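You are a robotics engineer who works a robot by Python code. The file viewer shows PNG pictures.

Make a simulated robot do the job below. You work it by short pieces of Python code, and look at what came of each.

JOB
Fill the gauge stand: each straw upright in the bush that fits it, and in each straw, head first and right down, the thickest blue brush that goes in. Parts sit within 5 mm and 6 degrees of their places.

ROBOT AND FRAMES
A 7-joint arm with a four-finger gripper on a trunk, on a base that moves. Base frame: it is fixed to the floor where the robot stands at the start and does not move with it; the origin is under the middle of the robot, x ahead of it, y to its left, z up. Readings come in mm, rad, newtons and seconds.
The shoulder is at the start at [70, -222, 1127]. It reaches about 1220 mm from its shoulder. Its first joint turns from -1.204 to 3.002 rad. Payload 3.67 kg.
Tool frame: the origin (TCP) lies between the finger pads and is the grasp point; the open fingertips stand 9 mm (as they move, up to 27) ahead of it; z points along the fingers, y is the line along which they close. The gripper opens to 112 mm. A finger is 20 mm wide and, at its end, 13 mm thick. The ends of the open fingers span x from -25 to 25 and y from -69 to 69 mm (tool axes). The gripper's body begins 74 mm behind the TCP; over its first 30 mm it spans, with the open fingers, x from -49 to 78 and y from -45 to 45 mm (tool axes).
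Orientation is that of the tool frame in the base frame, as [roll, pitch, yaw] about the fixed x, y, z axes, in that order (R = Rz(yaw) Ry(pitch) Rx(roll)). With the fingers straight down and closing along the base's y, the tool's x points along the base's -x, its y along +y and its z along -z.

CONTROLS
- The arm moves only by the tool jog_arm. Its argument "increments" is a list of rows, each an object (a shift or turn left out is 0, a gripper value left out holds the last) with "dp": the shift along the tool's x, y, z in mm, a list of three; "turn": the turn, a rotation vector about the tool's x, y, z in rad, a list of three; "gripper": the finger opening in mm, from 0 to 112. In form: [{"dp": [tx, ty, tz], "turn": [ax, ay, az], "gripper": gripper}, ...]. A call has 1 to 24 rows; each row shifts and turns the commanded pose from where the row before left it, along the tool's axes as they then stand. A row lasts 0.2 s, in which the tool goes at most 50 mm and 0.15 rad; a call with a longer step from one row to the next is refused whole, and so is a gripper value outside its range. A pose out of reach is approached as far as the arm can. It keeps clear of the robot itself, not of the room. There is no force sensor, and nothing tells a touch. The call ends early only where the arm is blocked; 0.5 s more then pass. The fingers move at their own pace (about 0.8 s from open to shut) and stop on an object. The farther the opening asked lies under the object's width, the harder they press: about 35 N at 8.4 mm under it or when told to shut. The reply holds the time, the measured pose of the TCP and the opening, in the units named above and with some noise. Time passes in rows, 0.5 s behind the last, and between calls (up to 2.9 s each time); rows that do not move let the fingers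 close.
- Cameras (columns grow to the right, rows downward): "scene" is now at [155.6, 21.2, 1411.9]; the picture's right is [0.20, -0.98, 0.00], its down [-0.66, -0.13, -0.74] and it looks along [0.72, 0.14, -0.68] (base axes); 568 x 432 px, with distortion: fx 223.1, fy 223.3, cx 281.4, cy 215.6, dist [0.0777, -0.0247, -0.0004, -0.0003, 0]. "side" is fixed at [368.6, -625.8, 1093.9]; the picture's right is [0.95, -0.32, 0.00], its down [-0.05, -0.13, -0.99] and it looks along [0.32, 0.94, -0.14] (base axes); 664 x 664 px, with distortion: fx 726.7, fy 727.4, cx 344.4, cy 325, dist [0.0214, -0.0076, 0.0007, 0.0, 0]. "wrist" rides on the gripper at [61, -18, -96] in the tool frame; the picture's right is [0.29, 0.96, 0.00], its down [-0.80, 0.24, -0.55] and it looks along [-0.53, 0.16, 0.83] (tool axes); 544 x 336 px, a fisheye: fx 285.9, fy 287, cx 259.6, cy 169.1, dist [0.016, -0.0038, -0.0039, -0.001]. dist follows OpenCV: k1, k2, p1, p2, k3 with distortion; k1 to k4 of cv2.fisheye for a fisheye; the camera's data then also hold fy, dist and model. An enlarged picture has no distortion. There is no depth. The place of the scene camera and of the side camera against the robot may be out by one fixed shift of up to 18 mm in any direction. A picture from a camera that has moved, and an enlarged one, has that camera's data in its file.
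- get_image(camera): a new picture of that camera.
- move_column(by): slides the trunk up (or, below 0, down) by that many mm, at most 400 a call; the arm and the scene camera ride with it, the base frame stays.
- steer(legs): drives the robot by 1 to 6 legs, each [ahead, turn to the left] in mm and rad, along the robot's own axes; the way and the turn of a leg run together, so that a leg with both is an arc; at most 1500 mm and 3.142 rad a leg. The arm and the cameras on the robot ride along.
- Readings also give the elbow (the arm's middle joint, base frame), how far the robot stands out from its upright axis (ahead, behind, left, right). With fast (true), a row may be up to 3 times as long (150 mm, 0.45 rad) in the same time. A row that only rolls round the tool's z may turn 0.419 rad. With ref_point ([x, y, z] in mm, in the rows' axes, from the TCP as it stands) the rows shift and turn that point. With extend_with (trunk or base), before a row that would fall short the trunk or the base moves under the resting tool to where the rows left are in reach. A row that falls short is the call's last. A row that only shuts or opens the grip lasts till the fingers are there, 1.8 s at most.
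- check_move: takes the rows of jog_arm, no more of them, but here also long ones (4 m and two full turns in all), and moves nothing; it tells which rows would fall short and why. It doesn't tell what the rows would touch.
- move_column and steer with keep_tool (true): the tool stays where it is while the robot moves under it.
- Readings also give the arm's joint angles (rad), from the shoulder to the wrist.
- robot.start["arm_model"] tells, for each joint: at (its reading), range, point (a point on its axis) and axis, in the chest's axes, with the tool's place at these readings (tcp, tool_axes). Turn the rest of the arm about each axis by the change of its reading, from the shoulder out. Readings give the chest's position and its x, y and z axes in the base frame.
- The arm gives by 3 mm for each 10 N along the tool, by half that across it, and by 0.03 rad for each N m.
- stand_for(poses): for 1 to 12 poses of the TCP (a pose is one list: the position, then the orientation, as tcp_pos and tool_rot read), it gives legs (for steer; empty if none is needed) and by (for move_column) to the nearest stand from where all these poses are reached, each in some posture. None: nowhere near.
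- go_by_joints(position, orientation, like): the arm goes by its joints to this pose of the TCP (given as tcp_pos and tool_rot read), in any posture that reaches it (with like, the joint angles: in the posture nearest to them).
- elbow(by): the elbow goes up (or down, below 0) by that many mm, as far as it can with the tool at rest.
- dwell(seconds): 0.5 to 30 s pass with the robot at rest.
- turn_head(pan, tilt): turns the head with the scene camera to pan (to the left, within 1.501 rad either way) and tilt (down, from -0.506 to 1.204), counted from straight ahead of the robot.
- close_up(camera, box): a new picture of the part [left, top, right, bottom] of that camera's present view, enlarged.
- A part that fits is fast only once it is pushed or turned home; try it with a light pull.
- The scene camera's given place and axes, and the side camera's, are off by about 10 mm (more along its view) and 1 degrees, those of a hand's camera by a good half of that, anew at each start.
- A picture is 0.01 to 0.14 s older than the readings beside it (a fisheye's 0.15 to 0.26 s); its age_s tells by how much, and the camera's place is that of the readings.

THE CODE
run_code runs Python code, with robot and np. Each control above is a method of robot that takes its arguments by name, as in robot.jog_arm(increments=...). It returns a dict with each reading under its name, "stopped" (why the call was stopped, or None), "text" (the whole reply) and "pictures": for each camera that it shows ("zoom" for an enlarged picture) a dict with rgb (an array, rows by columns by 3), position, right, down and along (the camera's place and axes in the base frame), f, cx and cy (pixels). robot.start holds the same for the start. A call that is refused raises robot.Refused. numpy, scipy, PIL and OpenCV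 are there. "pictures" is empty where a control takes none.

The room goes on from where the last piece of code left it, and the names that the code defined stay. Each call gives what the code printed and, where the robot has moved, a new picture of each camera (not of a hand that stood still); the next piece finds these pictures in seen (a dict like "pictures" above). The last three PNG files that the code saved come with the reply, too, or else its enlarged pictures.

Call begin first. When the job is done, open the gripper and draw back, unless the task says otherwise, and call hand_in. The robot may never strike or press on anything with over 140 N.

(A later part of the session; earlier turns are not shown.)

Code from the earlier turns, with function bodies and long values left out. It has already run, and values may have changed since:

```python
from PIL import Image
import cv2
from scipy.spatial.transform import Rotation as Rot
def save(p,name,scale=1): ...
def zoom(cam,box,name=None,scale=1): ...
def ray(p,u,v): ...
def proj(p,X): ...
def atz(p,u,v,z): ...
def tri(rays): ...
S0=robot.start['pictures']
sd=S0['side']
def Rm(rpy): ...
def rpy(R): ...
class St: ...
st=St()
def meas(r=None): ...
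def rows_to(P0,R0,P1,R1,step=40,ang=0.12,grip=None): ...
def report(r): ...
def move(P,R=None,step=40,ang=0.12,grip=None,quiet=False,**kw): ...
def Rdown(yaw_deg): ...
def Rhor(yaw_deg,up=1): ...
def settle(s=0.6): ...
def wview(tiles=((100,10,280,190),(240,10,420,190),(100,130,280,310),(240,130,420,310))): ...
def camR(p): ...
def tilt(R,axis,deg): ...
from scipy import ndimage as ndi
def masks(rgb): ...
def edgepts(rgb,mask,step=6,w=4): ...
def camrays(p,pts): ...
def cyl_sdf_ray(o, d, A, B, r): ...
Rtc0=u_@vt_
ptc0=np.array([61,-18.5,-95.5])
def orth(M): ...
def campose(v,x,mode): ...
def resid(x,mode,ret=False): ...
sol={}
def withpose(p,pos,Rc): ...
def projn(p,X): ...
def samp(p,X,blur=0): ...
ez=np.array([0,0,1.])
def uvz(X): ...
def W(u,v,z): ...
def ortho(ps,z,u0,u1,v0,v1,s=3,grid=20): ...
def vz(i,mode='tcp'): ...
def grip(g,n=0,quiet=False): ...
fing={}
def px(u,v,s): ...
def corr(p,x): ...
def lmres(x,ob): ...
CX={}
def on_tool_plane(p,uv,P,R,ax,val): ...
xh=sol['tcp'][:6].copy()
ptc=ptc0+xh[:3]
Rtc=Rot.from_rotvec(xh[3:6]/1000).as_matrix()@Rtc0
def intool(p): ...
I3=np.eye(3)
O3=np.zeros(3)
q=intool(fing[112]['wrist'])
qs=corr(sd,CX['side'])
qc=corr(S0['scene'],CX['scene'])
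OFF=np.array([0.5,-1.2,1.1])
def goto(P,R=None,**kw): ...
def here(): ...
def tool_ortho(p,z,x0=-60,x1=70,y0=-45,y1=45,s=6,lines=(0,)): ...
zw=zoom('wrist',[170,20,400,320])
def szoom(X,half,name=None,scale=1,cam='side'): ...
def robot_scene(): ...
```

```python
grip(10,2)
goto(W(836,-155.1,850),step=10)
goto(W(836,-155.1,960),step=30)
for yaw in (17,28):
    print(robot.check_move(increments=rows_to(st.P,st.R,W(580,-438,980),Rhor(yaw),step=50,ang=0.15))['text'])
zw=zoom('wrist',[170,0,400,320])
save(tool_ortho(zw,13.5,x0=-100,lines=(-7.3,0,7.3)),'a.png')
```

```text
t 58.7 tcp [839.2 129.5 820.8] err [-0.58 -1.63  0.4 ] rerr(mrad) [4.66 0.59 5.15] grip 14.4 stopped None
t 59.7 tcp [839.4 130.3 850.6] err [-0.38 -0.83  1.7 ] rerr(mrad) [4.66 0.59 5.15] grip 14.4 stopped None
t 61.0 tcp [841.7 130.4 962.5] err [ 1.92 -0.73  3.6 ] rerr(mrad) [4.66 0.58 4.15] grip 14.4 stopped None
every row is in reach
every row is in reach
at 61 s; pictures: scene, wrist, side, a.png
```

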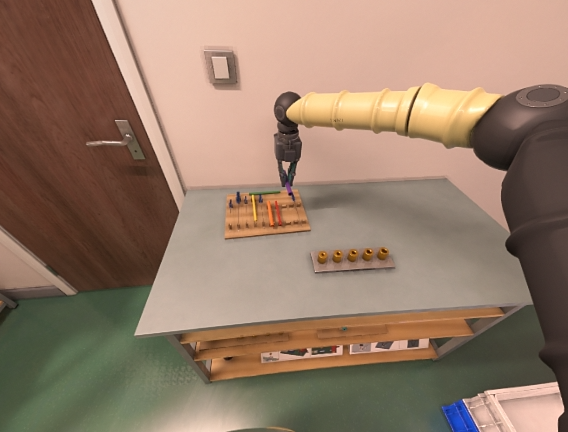

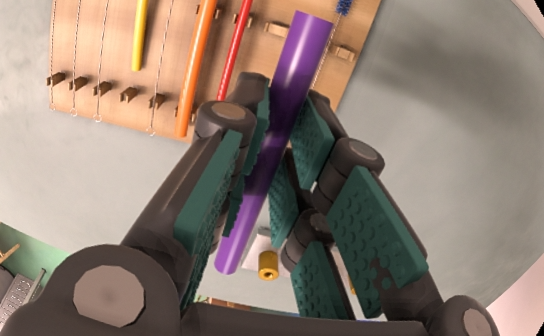

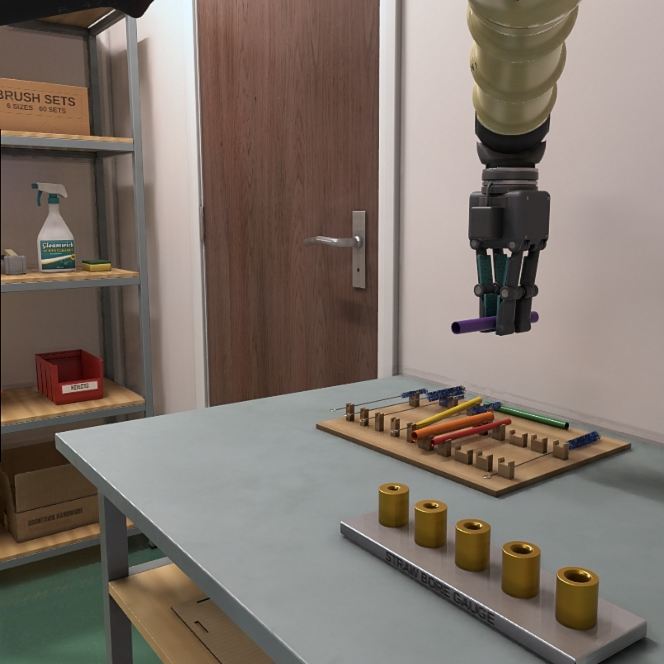

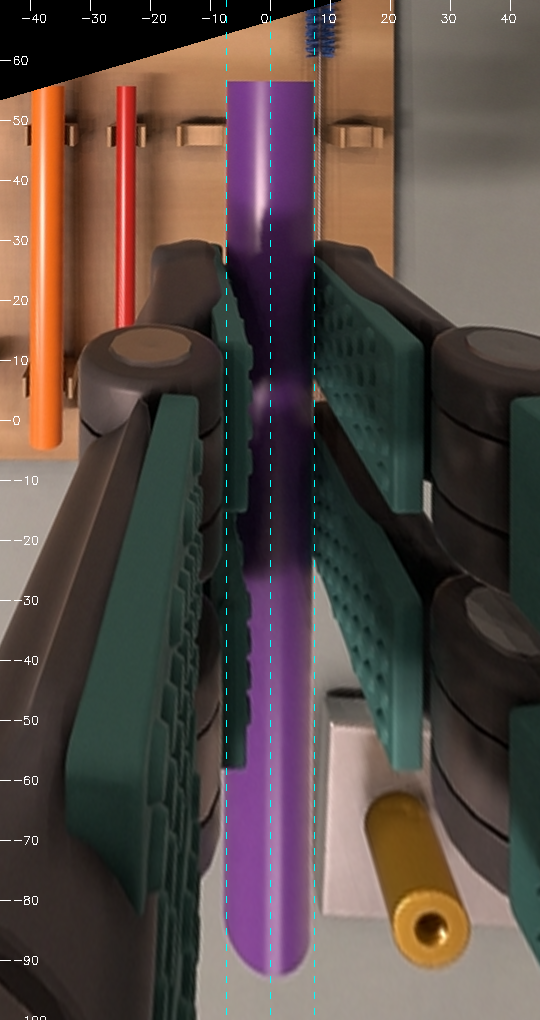

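```python
BUSH={1:W(587.3,-238.0,825),2:W(584.8,-288.0,825),3:W(582.3,-338,825),4:W(579.8,-387.8,825),5:W(577.3,-437.6,825)}
YAW=25
RH=Rhor(YAW)
goto(W(720,-340,1010),tilt(RH,'y',-40))
print(st.R.round(2))
```

```text
t 63.1 tcp [ 791.7  -82.6 1009.9] err [ 0.29 -0.88  1.  ] rerr(mrad) [-1.05  1.34  6.21] grip 14.4 stopped None
[[ 0.58  0.42  0.69]
 [ 0.27 -0.91  0.32]
 [ 0.77  0.   -0.64]]
at 63 s; pictures: scene, wrist, side
```

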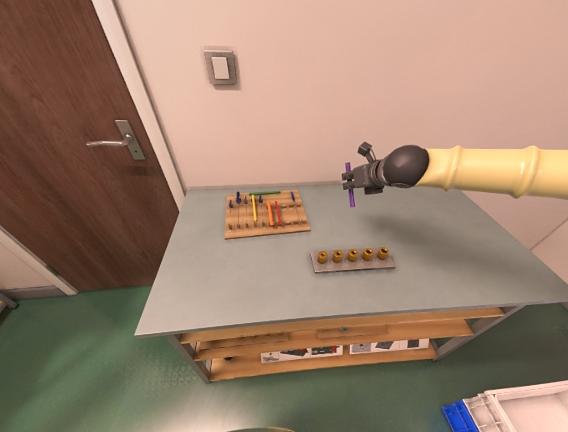

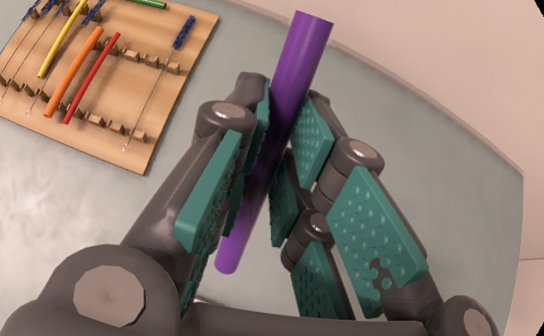

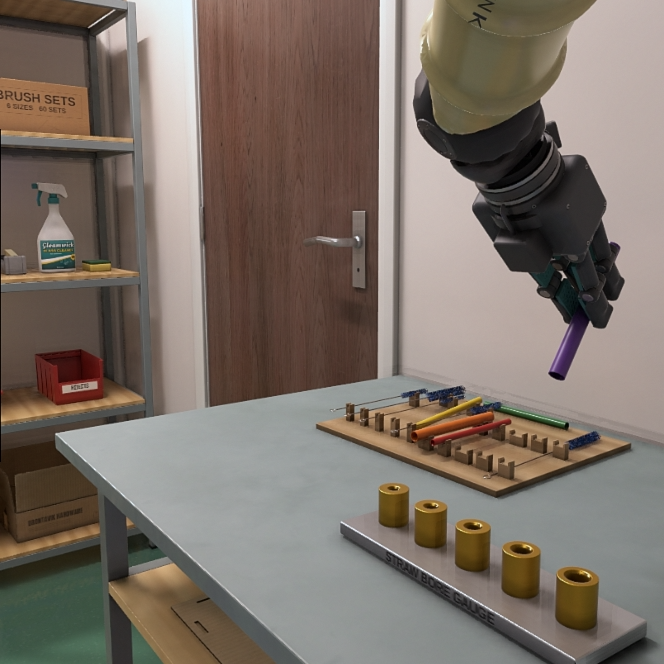

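```python
print(st.last['text'])
def hover(target,tip,h,R=None,**kw):
    R=RH if R is None else R
    return goto(np.array(target)+[0,0,h]-R@np.array(tip,float),R,**kw)
tip=np.array([-83.5,0,13.5])
hover(BUSH[5],tip,80)
print(st.last['text'])
```

```text
time_s: 63.1
tcp_pos: [791.7, -82.6, 1009.9]
tool_rot: [3.141, -0.871, 0.443]
grip_width: 14.4
joint angles: [1.986, 0.805, 1.122, 2.075, 0.937, 0.782, 1.183]
elbow: [428.4, -572.4, 1267.4]
joints allow a turn about the tool's z of: [2.094, -5.934]
trunk travel left (down, up): [-575.0, 265.0]
robot x, y, heading: [-1.8, 1.3, 0.001]
stands out: [833.0, 280.0, 300.0, 664.0]
chest position: [0.8, 0.1, 1127.2]
chest axes: [[1.0, 0.0004, -0.0004], [-0.0004, 1.0, 0.0002], [0.0004, -0.0002, 1.0]]
head pan, tilt: [0.199, 0.745]
t 64.8 tcp [ 675.8 -227.3  991.3] err [-0.95 -0.59  3.9 ] rerr(mrad) [-1.63  3.43  7.08] grip 14.4 stopped None
time_s: 64.8
tcp_pos: [675.8, -227.3, 991.3]
tool_rot: [3.137, -1.567, 0.448]
grip_width: 14.4
joint angles: [1.459, 1.333, 1.34, 2.384, -0.538, 0.67, 1.909]
elbow: [224.4, -716.3, 1101.3]
joints allow a turn about the tool's z of: [1.222, -6.283]
trunk travel left (down, up): [-575.0, 265.0]
robot x, y, heading: [-1.8, 1.3, 0.001]
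stands out: [708.0, 280.0, 300.0, 802.0]
chest position: [0.4, -0.2, 1127.2]
chest axes: [[1.0, 0.0, -0.0001], [0.0, 1.0, 0.0005], [0.0001, -0.0005, 1.0]]
head pan, tilt: [0.199, 0.745]
at 65 s; pictures: scene, wrist, side
```

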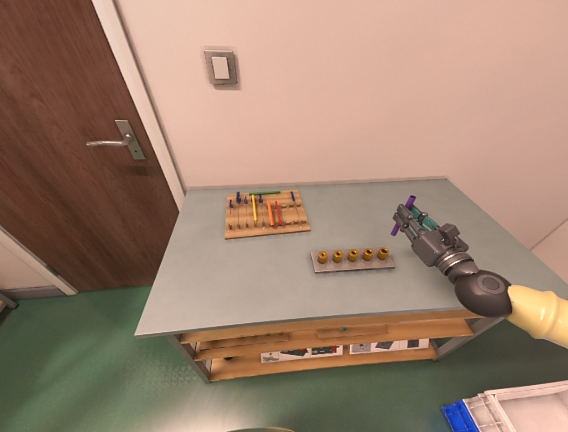

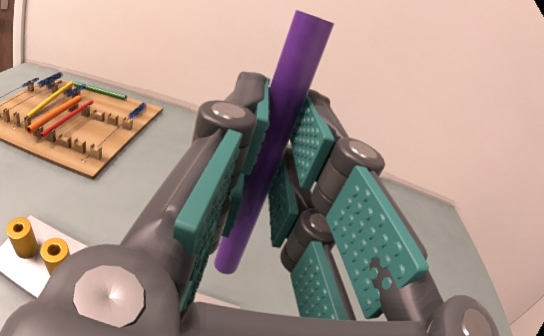

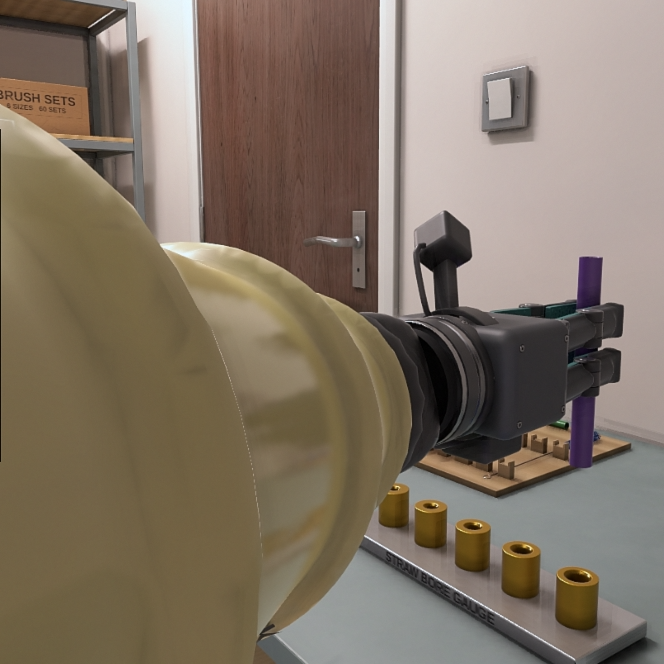

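```python
r=robot.turn_head(pan=-1.0,tilt=0.6); st.last=r
p1=robot_scene(); print(proj(p1,[385,-615,1070]))
r=robot.elbow(by=120); st.last=r; print(r['text'])
p2=robot_scene()
save(np.hstack([p1['rgb'],p2['rgb']]),'a.png')
```

```text
[297.56 204.36]
time_s: 69.0
tcp_pos: [675.8, -227.6, 991.1]
tool_rot: [-3.037, -1.567, 0.339]
grip_width: 14.4
joint angles: [1.663, 1.297, 1.059, 2.367, -0.656, 0.726, 2.042]
elbow: [242.6, -715.2, 1147.1]
trunk travel left (down, up): [-575.0, 265.0]
robot x, y, heading: [-1.8, 1.3, 0.001]
stands out: [709.0, 280.0, 300.0, 801.0]
chest position: [0.8, -1.3, 1150.0]
chest axes: [[1.0, 0.0, -0.0002], [0.0, 1.0, 0.0006], [0.0002, -0.0006, 1.0]]
head pan, tilt: [-1.002, 0.602]
at 69 s; pictures: scene, wrist, side, a.png
```

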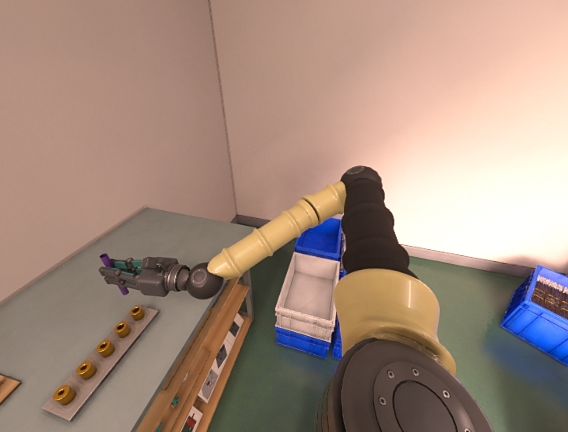

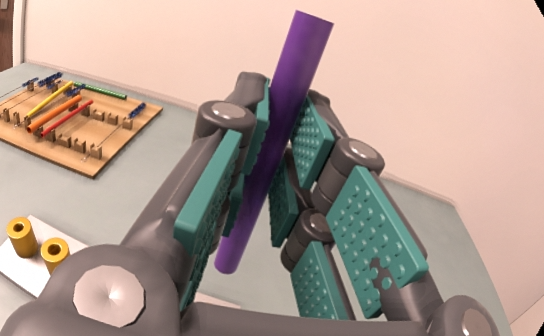

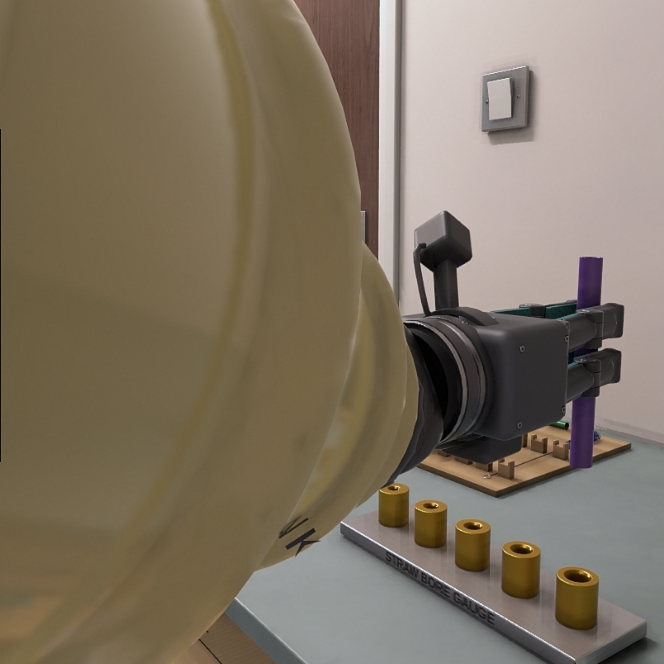

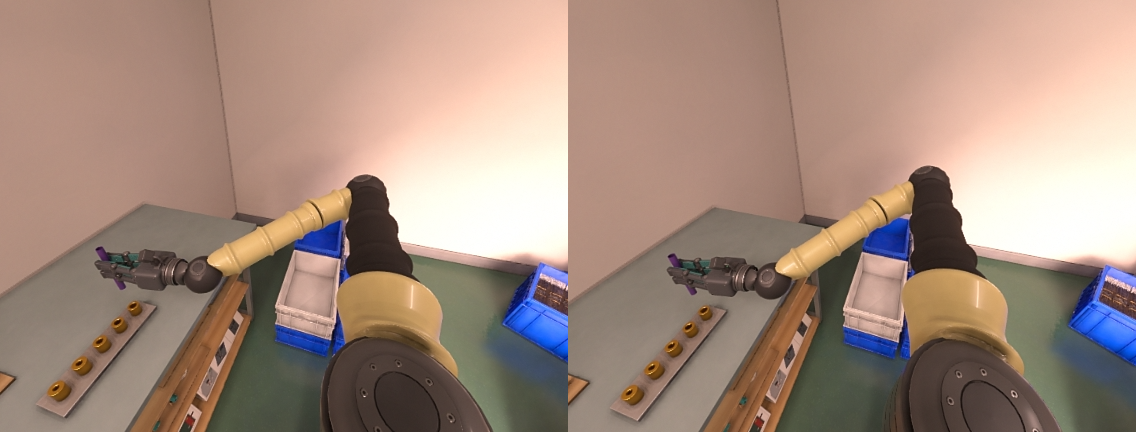

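```python
r=robot.turn_head(pan=0.199,tilt=0.745); st.last=r
r=robot.elbow(by=-70); st.last=r; print(r['elbow'],r['chest position'])
hover(BUSH[5],tip,12,step=20); settle()
print(st.last['elbow'],st.last['joint angles'])
def pair(X,half=30,sc=1.0):
    a=szoom(X,half); b=szoom(X,max(half,45),cam='scene'); return a,b
def mark(p,X,im,col=(0,255,255),s=1,r=4):
    u,v=(projn(p,np.array(X))+0.5)*s-0.5; cv2.drawMarker(im,(int(round(u)),int(round(v))),col,cv2.MARKER_CROSS,2*r+1,1)
def up(p,s): return np.array(Image.fromarray(p['rgb']).resize((int(p['rgb'].shape[1]*s),int(p['rgb'].shape[0]*s)),Image.LANCZOS))
a,b=pair(BUSH[5]+[0,0,12],35)
save(a,'a.png',1.5);save(b,'b.png',2)
w=zoom('wrist',[170,220,290,335],'c.png',1.5)
```

```text
[228.4, -719.5, 1113.0] [0.3, -0.4, 1105.9]
t 74.3 tcp [ 676.7 -229.9  920.1] err [-0.05 -3.19  0.7 ] rerr(mrad) [-2.02  4.35  6.26] grip 14.4 stopped None
[250.3, -710.6, 1095.8] [1.56, 1.281, 1.087, 2.334, -0.754, 0.745, 2.091]
at 75 s; pictures: scene, wrist, side, a.png, b.png, c.png
```

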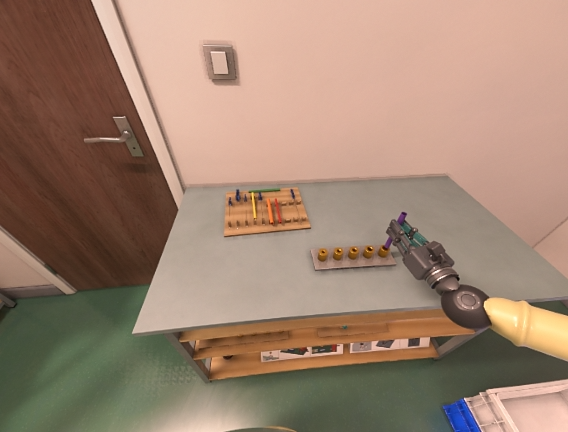

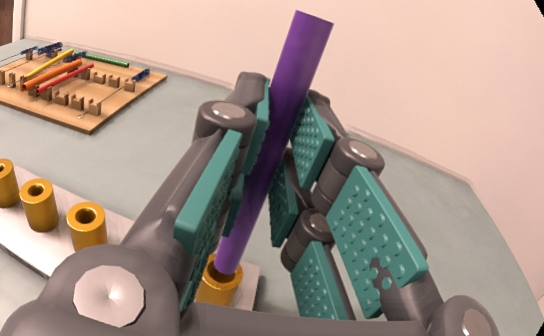

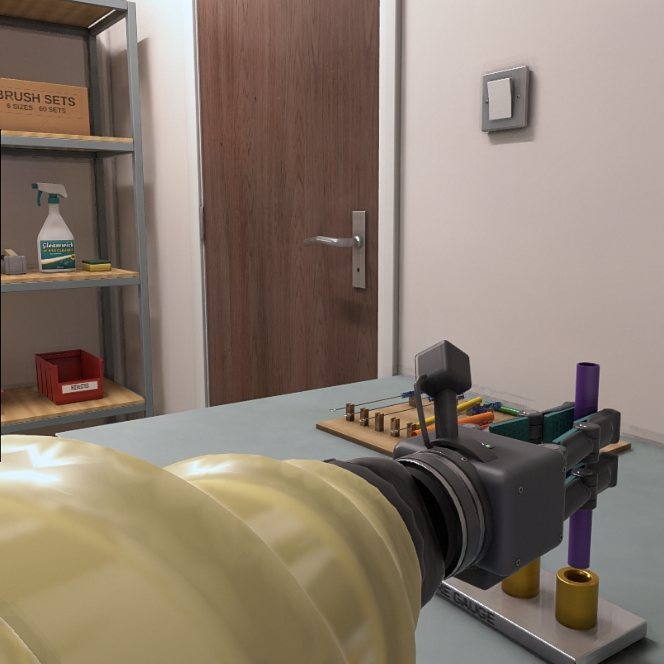

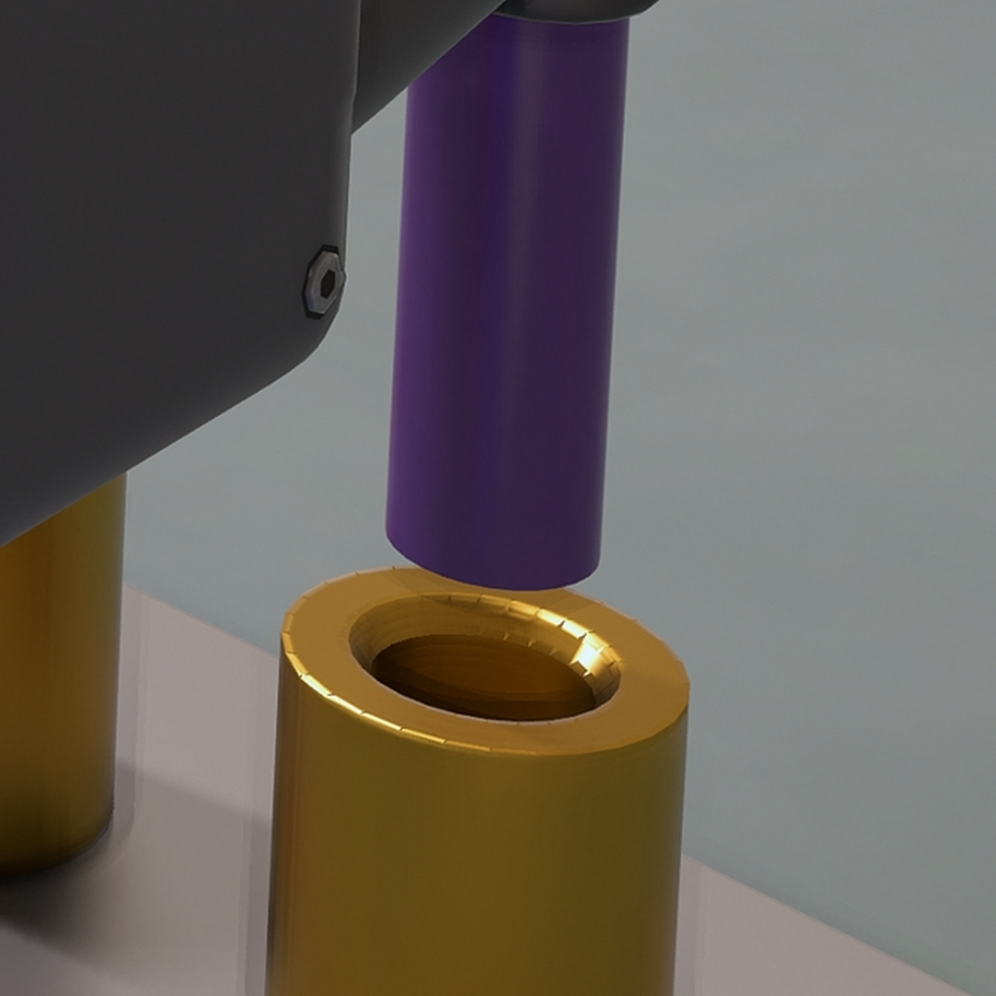

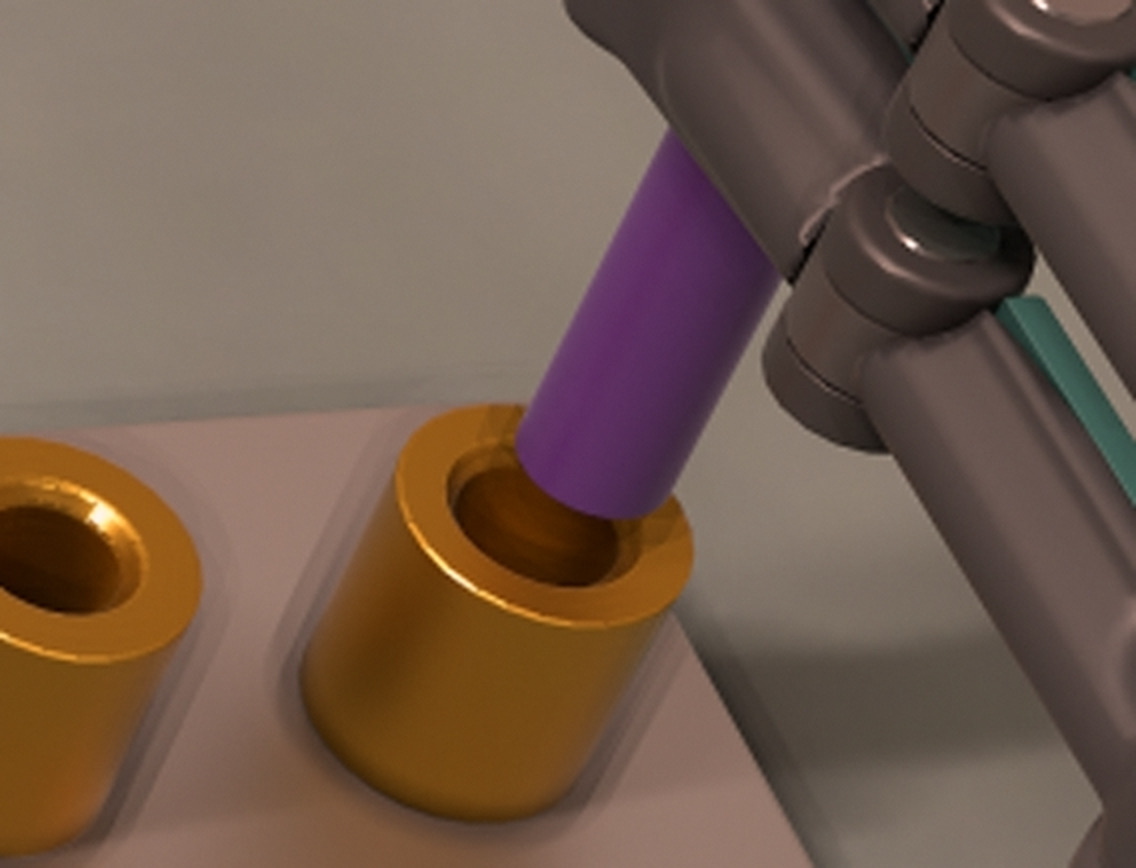

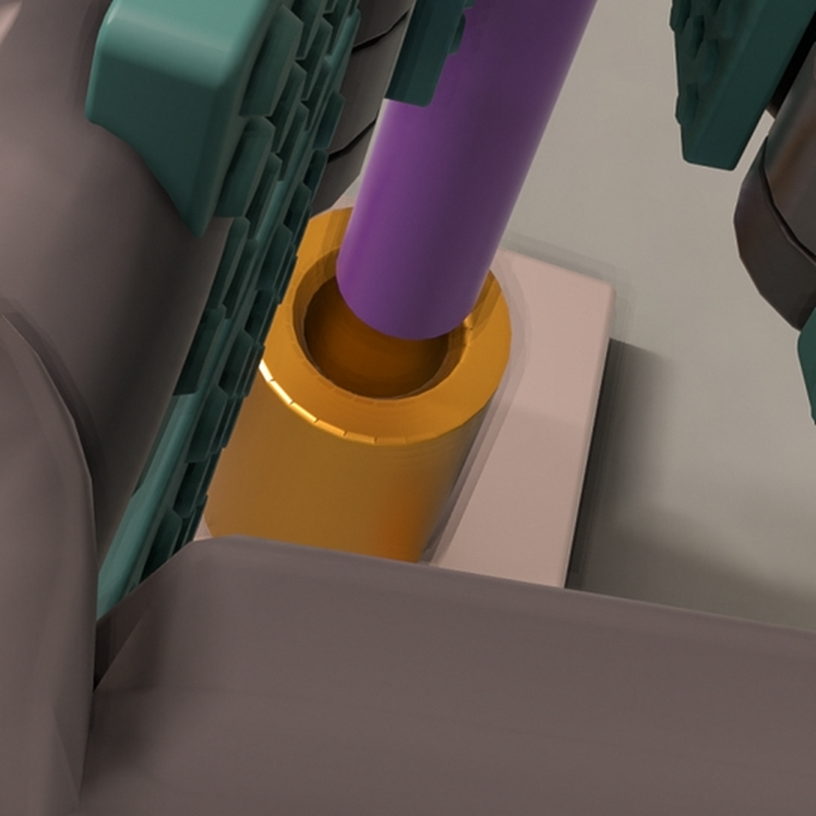

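```python
def wrist_world(p):
    P,R=here(),st.R
    Pm,Rm2=meas()
    P=(P+Pm)/2; R=orth(R+2*Rm2)
    return withpose(p,P+R@ptc,R@Rtc)
def vrect(p,X0,z0,z1,half=20,s=10):
    n=np.array(X0)-p['position']; n[2]=0; n/=np.linalg.norm(n); t=np.array([n[1],-n[0],0])  # t: to the right as seen
    zs=np.arange(z1,z0,-1/s); ts=np.arange(-half,half+1e-6,1/s)
    X=np.array([X0[0],X0[1],0])+zs[:,None,None]*ez+ts[None,:,None]*t
    o,ok=samp(p,X); o[~ok]=0
    return o,ok,zs,ts,t,n
def cline(p,X0,z0,z1,r,search=5,slope=0.06,dr=0.35,zref=None):
    s=12
    o,ok,zs,ts,t,n=vrect(p,X0,z0,z1,half=r+search+3+slope*(z1-z0),s=s)
    o=o[::4];ok=ok[::4];zs=zs[::4]
    o=ndi.gaussian_filter(o,(1,1.0,0)); G=np.linalg.norm(np.gradient(np.sqrt(np.maximum(o,0)+8),axis=1),axis=2); G[~ndi.binary_erosion(ok,np.ones((1,9)))]=0
    zm=zs.mean(); best=(-1,)
    for k in (np.arange(-slope,slope+1e-9,0.002) if slope else [0]):
        cols=np.arange(len(ts))[None,:]+(k*(zs-zm)*s)[:,None]
        pr=ndi.map_coordinates(G,[np.broadcast_to(np.arange(len(zs))[:,None],cols.shape),cols],order=1).mean(0)
        cs=np.arange(-search,search,0.03)
        for rr in np.arange(r-dr,r+dr+1e-9,0.05):
            sc=np.sqrt(np.interp(cs-rr,ts,pr)*np.interp(cs+rr,ts,pr)); i=np.argmax(sc)
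            if sc[i]>best[0]: best=(sc[i],cs[i],k,rr)
    sc,c,k,rr=best
    return {'c':c,'k':k,'r':rr,'zm':zm,'t':t,'z0':z0,'z1':z1,'sc':sc}
def cat(l,z): return l['c']+l['k']*(z-l['zm'])
def show_vr(items,X0,z0,z1,name,half=20,s=10):
    ims=[]
    for p,ls in items:
        o,ok,zs,ts,t,n=vrect(p,X0,z0,z1,half,s); im=np.clip(o,0,255).astype(np.uint8).copy()
        for l in ls:
            for z in np.arange(l['z0'],l['z1'],1.0):
                for sg in (-1,0,1):
                    cv2.circle(im,(int(round((cat(l,z)+sg*l['r']+half)*s)),int(round((z1-z)*s))),1,(0,255,255) if sg else (255,255,255),-1)
        for z in range(int(np.ceil(z0/10))*10,int(z1),10):
            y=int(round((z1-z)*s)); cv2.line(im,(0,y),(10,y),(255,255,255),1); cv2.putText(im,str(z),(12,y+4),0,0.4,(255,255,255),1)
        ims.append(im)
    save(np.hstack(ims),name)
def solve_xy(ts,cs):
    A=np.array([t[:2] for t in ts]); x=np.linalg.lstsq(A,np.array(cs),rcond=None)[0]; return np.r_[x,0],A@x-np.array(cs)
X0=BUSH[5]; ww=wrist_world(w)
res=[]
for p,zr in ((a,(840,868)),(b,(840,862)),(ww,(840,862))):
    l1=cline(p,X0,*zr,7.3); l2=cline(p,X0,803,822,14,slope=0,dr=0.5,search=4); res.append((p,[l1,l2]))
    print(round(cat(l1,838),2),round(l1['k'],3),round(l1['r'],2),'bush',round(l2['c'],2),round(l2['r'],2),l1['t'])
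show_vr(res,X0,785,875,'a.png')
```

```text
-0.38 0.0 7.15 bush -0.58 13.75 [ 0.79 -0.61  0.  ]
1.78 0.0 7.2 bush 0.2 13.8 [-0.43 -0.9   0.  ]
0.22 0.0 7.5 bush -1.03 14.1 [ 0.26 -0.97  0.  ]
at 75 s; pictures: a.png
```

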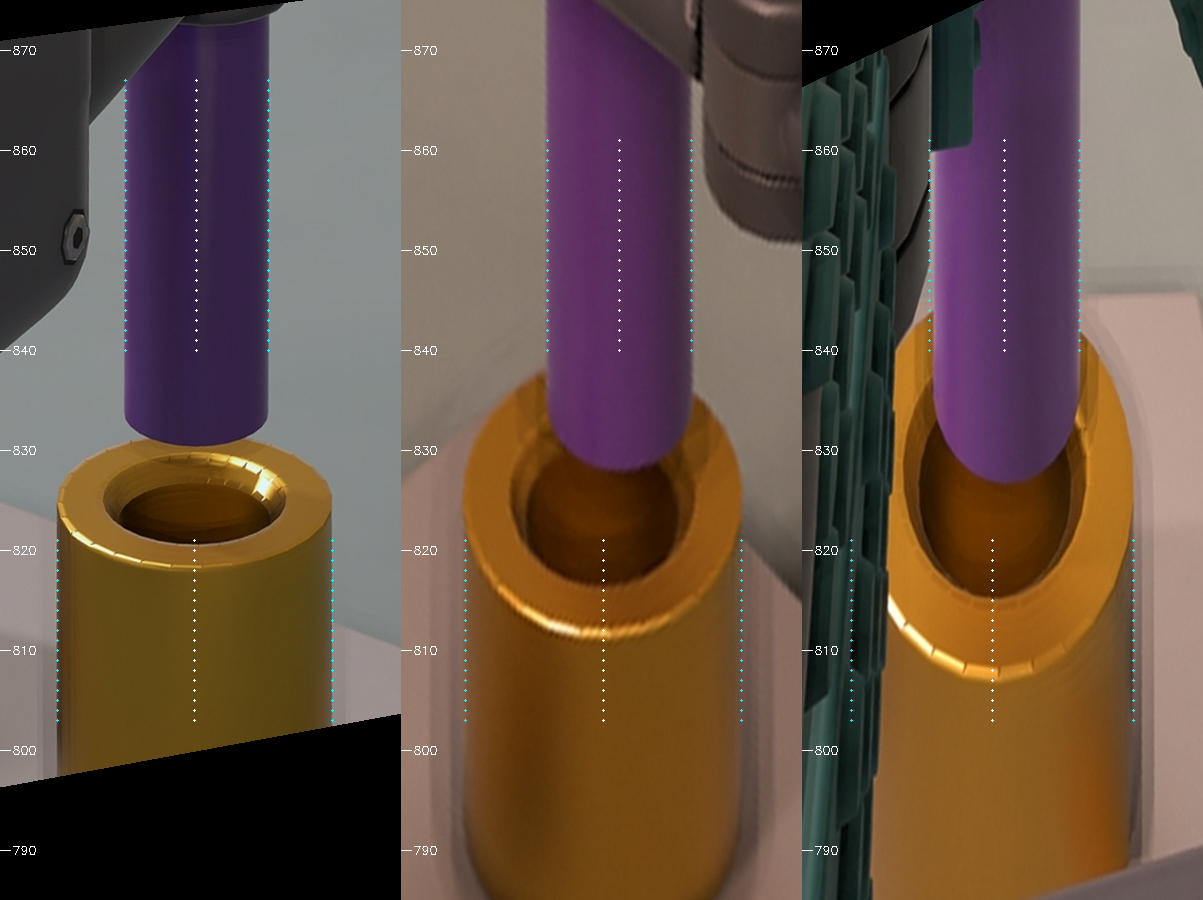

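```python
def shift(d,**kw): return move(st.P+np.array(d,float),**kw)
def align_straw(X0,r,zr,name='a.png',zb=(803,822)):
    settle(0.5)
    a,b=pair(X0+[0,0,12],38)
    res=[];ts=[];cs=[];ks=[]
    for p in (a,b):
        l1=cline(p,X0,*zr,r); l2=cline(p,X0,*zb,13.8,slope=0,dr=0.3,search=4); res.append((p,[l1,l2]))
        ts.append(l1['t']);cs.append(cat(l1,zr[0]-3)-l2['c']);ks.append(l1['k'])
        print('straw',round(cat(l1,zr[0]),2),'lean',round(l1['k'],3),'r',round(l1['r'],2),'bush',round(l2['c'],2),round(l2['r'],2))
    show_vr(res,X0,790,875,name)
    d,_=solve_xy(ts,cs); k,_=solve_xy(ts,ks); print('offset',d,'lean mrad',k*1000); return d,k
shift([0.8,1.35,-5],step=5)
d,k=align_straw(X0,7.3,(836,858))
```

```text
t 75.7 tcp [ 677.5 -227.2  915.3] err [-0.05 -1.84  0.9 ] rerr(mrad) [-0.87  2.66  2.26] grip 14.4 stopped None
straw -0.95 lean 0.0 r 7.15 bush -0.61 13.75
straw -1.01 lean 0.0 r 7.2 bush 0.17 13.8
offset [0.42 1.11 0.  ] lean mrad [ 0. -0.  0.]
at 76 s; pictures: scene, wrist, side, a.png
```

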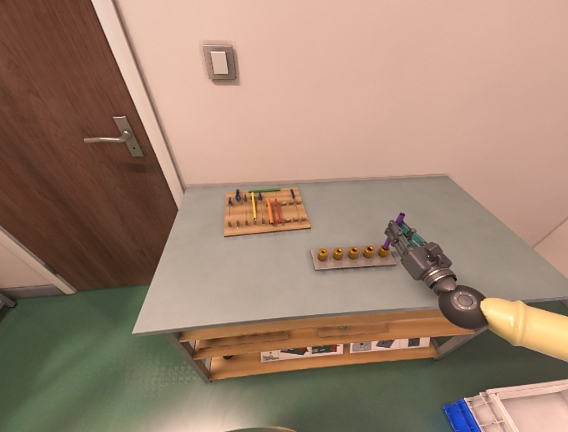

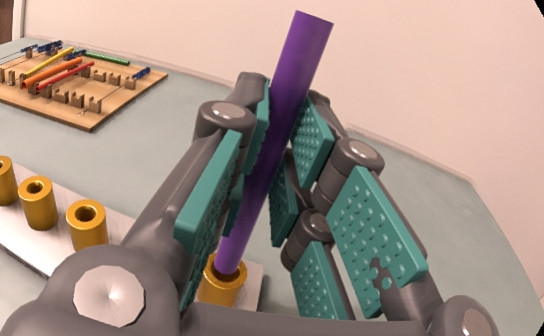

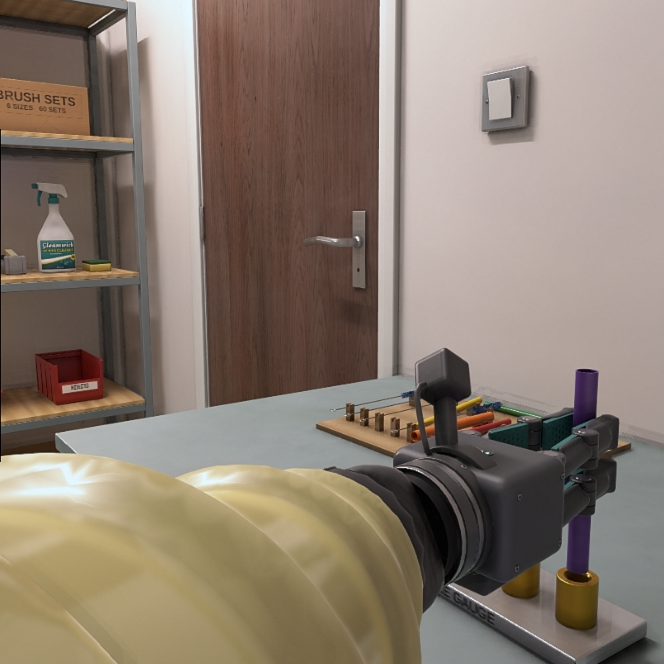

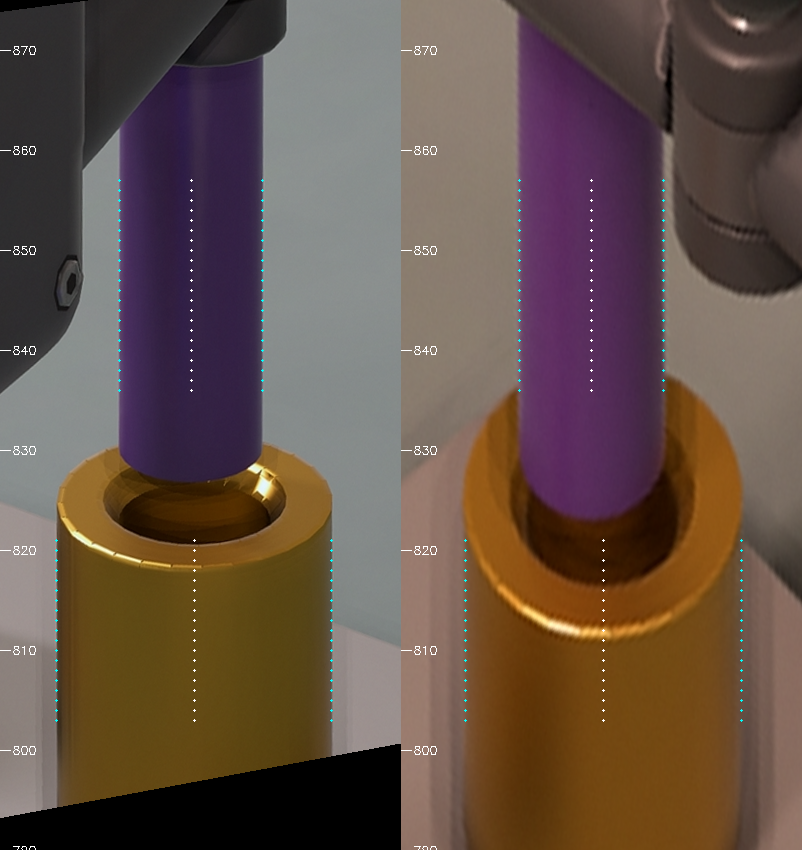

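```python
shift([-0.35,-0.9,-2],step=3)
d,k=align_straw(X0,7.3,(836,856))
if np.linalg.norm(d)<1.2:
    shift([-d[0]*0.6,-d[1]*0.6,-14],step=3)
    settle(0.5)
    zw=zoom('wrist',[170,0,400,320]); save(tool_ortho(zw,13.5,x0=-100,lines=(-7.3,0,7.3)),'b.png')
    szoom(X0+[0,0,40],90,'c.png',1.3)
```

```text
t 76.7 tcp [ 678.1 -228.2  912.1] err [ 0.9  -1.94 -0.3 ] rerr(mrad) [-0.71  4.74  2.26] grip 14.4 stopped None
straw 0.25 lean 0.0 r 7.15 bush -0.61 13.75
straw 0.22 lean 0.0 r 7.2 bush 0.08 13.8
offset [ 0.71 -0.49  0.  ] lean mrad [ 0. -0.  0.]
t 79.3 tcp [ 678.2 -227.2  900.3] err [ 1.42 -1.24  1.9 ] rerr(mrad) [-4.41  1.88  7.08] grip 14.4 stopped None
at 80 s; pictures: scene, wrist, side, a.png, b.png, c.png
```

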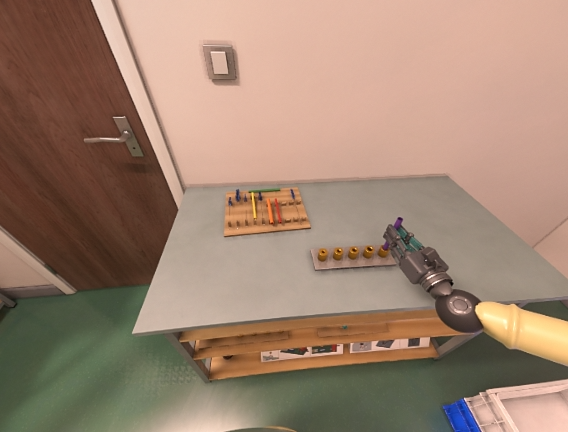

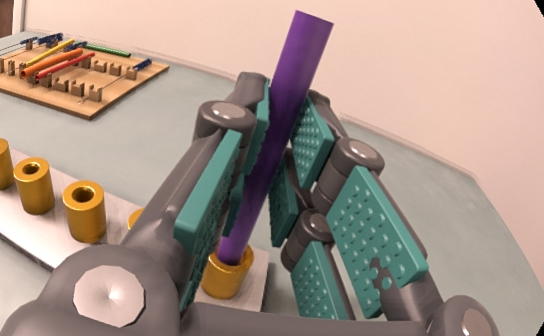

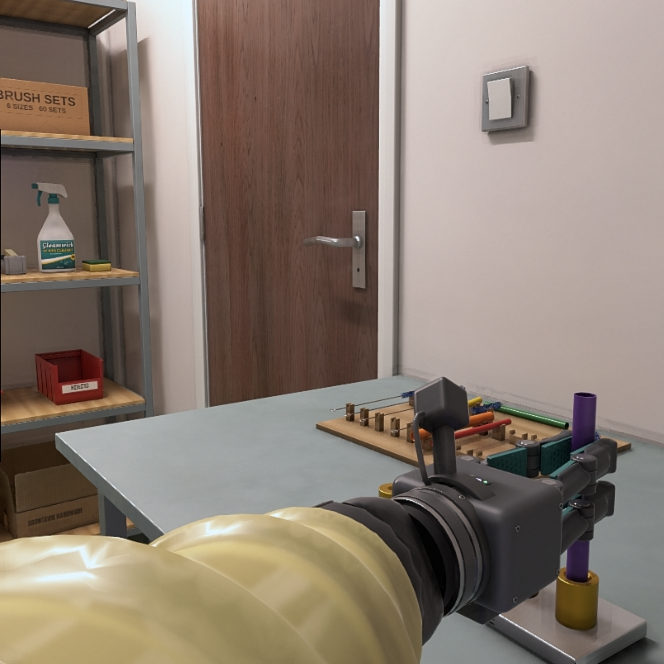

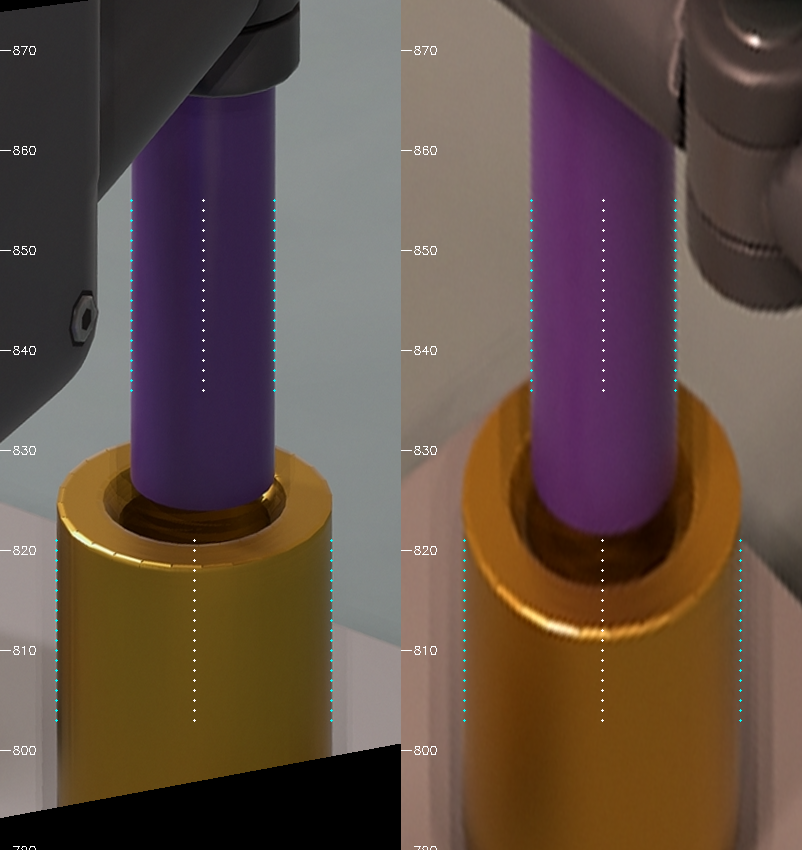

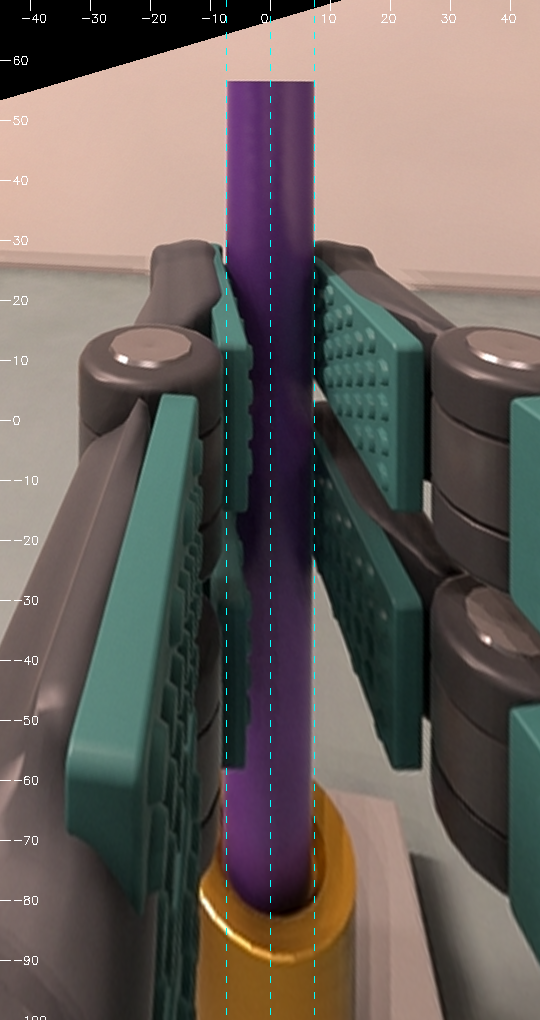

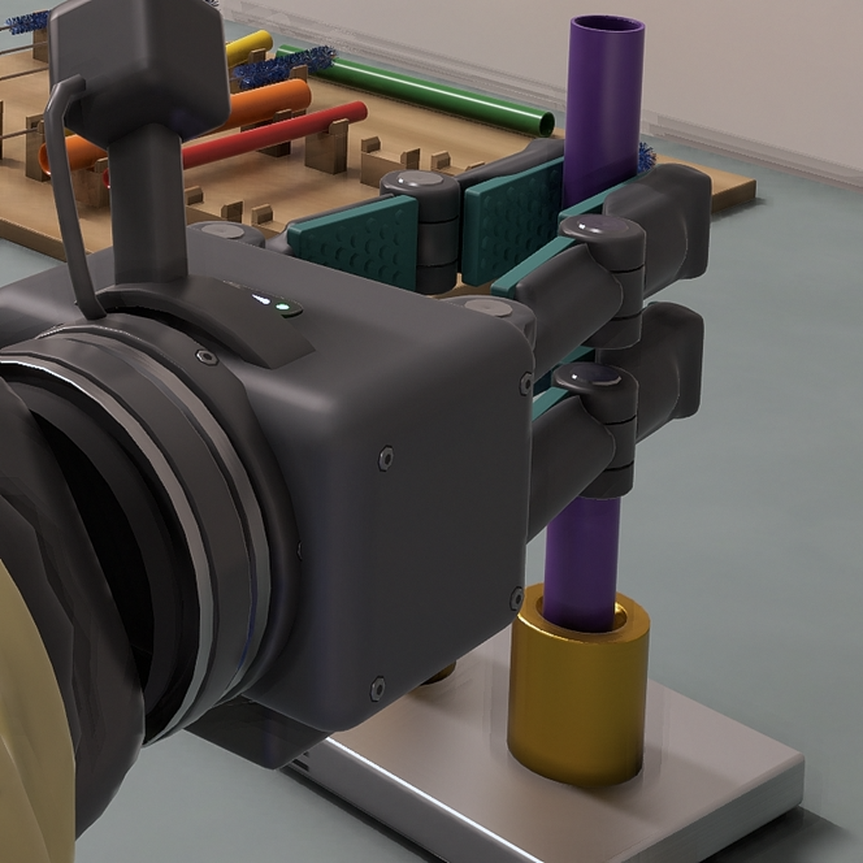

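```python
shift([0,0,-18],step=4); settle(0.5)
s1=szoom(X0+[0,0,100],25)
w1=tool_ortho(zoom('wrist',[170,0,400,320]),13.5,x0=-100,lines=(-7.3,0,7.3))
grip(28,3)
s2=szoom(X0+[0,0,100],25)
w2=tool_ortho(zoom('wrist',[170,0,400,320]),13.5,x0=-100,lines=(-7.3,0,7.3))
save(np.hstack([w1,w2]),'a.png')
show_vr([(s1,[]),(s2,[])],X0,905,945,'b.png')
```

```text
t 81.0 tcp [ 677.4 -228.3  882.3] err [ 0.62 -2.34  1.9 ] rerr(mrad) [-4.12  2.46  5.08] grip 14.4 stopped None
t 82.7 tcp [ 676.9 -225.5  882. ] err [0.12 0.46 1.6 ] rerr(mrad) [4.01 4.18 3.26] grip 28.6 stopped None
at 83 s; pictures: scene, wrist, side, a.png, b.png
```

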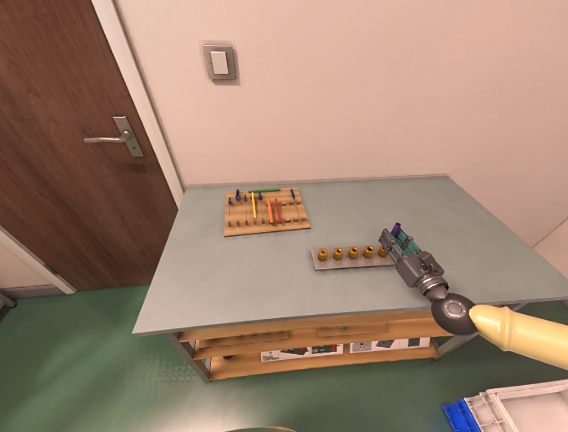

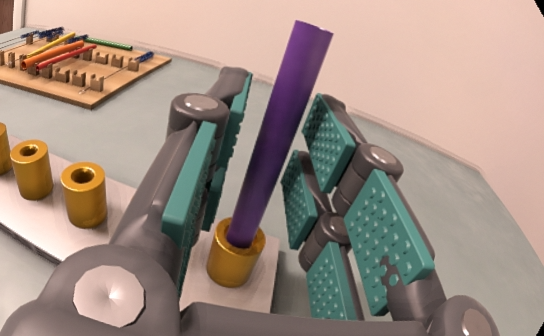

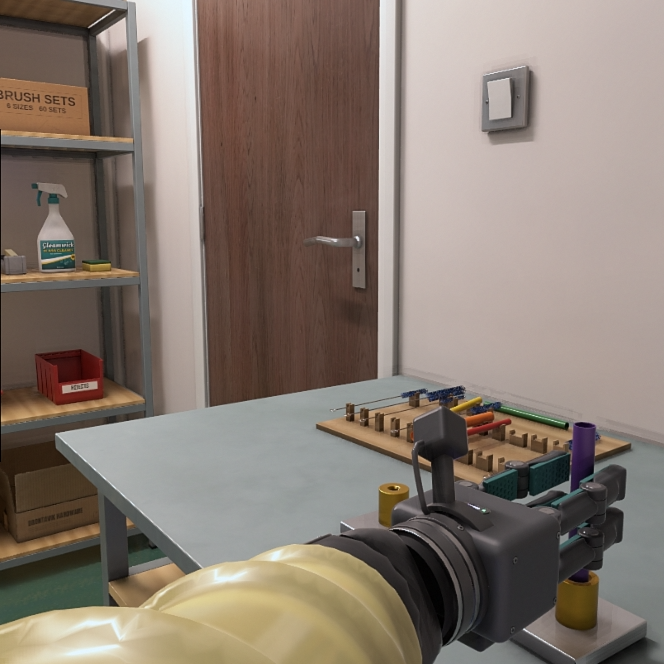

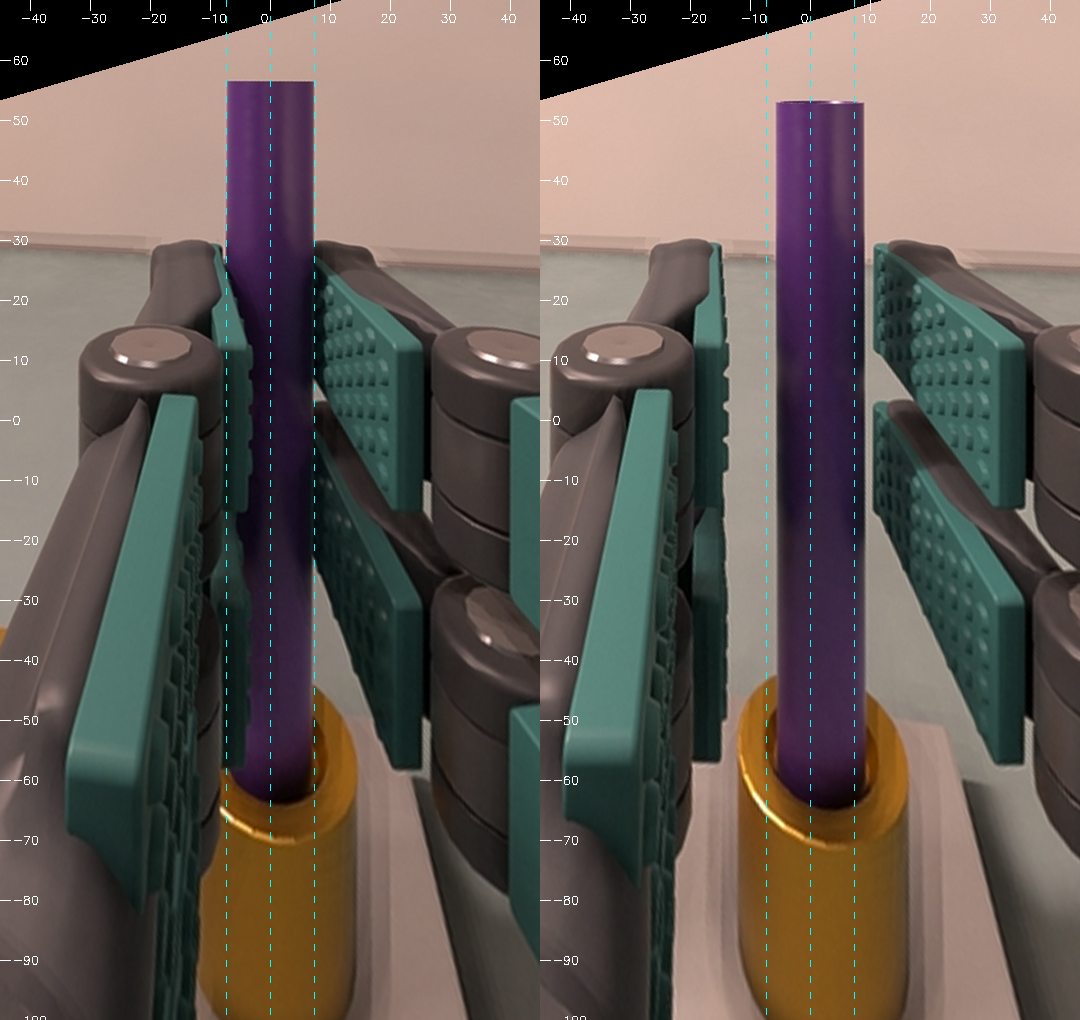

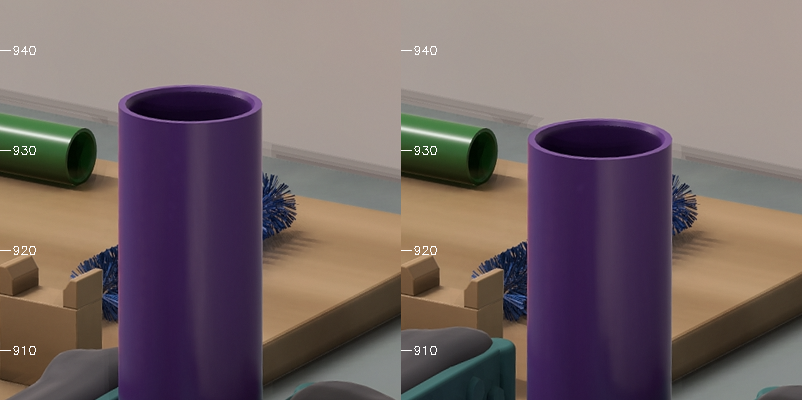

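```python
def tshift(d,**kw): return move(st.P+st.R@np.array(d,float),**kw)
RD=Rdown(-160.7)
def leave_stand(zup=1030):
    tshift([0,0,-65],step=15,quiet=True)
    p=here(); goto([p[0],p[1],zup],quiet=True)
    goto(W(720,-300,zup),tilt(RH,'y',-45),quiet=True)
leave_stand()
goto(W(835,-92.8,940),RD,grip=20)
goto(W(835.5,-92.8,860),step=25); settle()
zw=zoom('wrist',[170,0,400,320]); save(tool_ortho(zw,860-809,lines=(-6.3,0,6.3)),'a.png')
```

```text
t 90.2 tcp [819.2 187.5 937.3] err [ 0.95 -2.09 -1.6 ] rerr(mrad) [-1.83  0.42  0.15] grip 20.5 stopped None
t 91.4 tcp [819.  189.6 859.4] err [ 0.28 -0.16  0.5 ] rerr(mrad) [-1.83  0.42  0.15] grip 20.5 stopped None
at 92 s; pictures: scene, wrist, side, a.png
```

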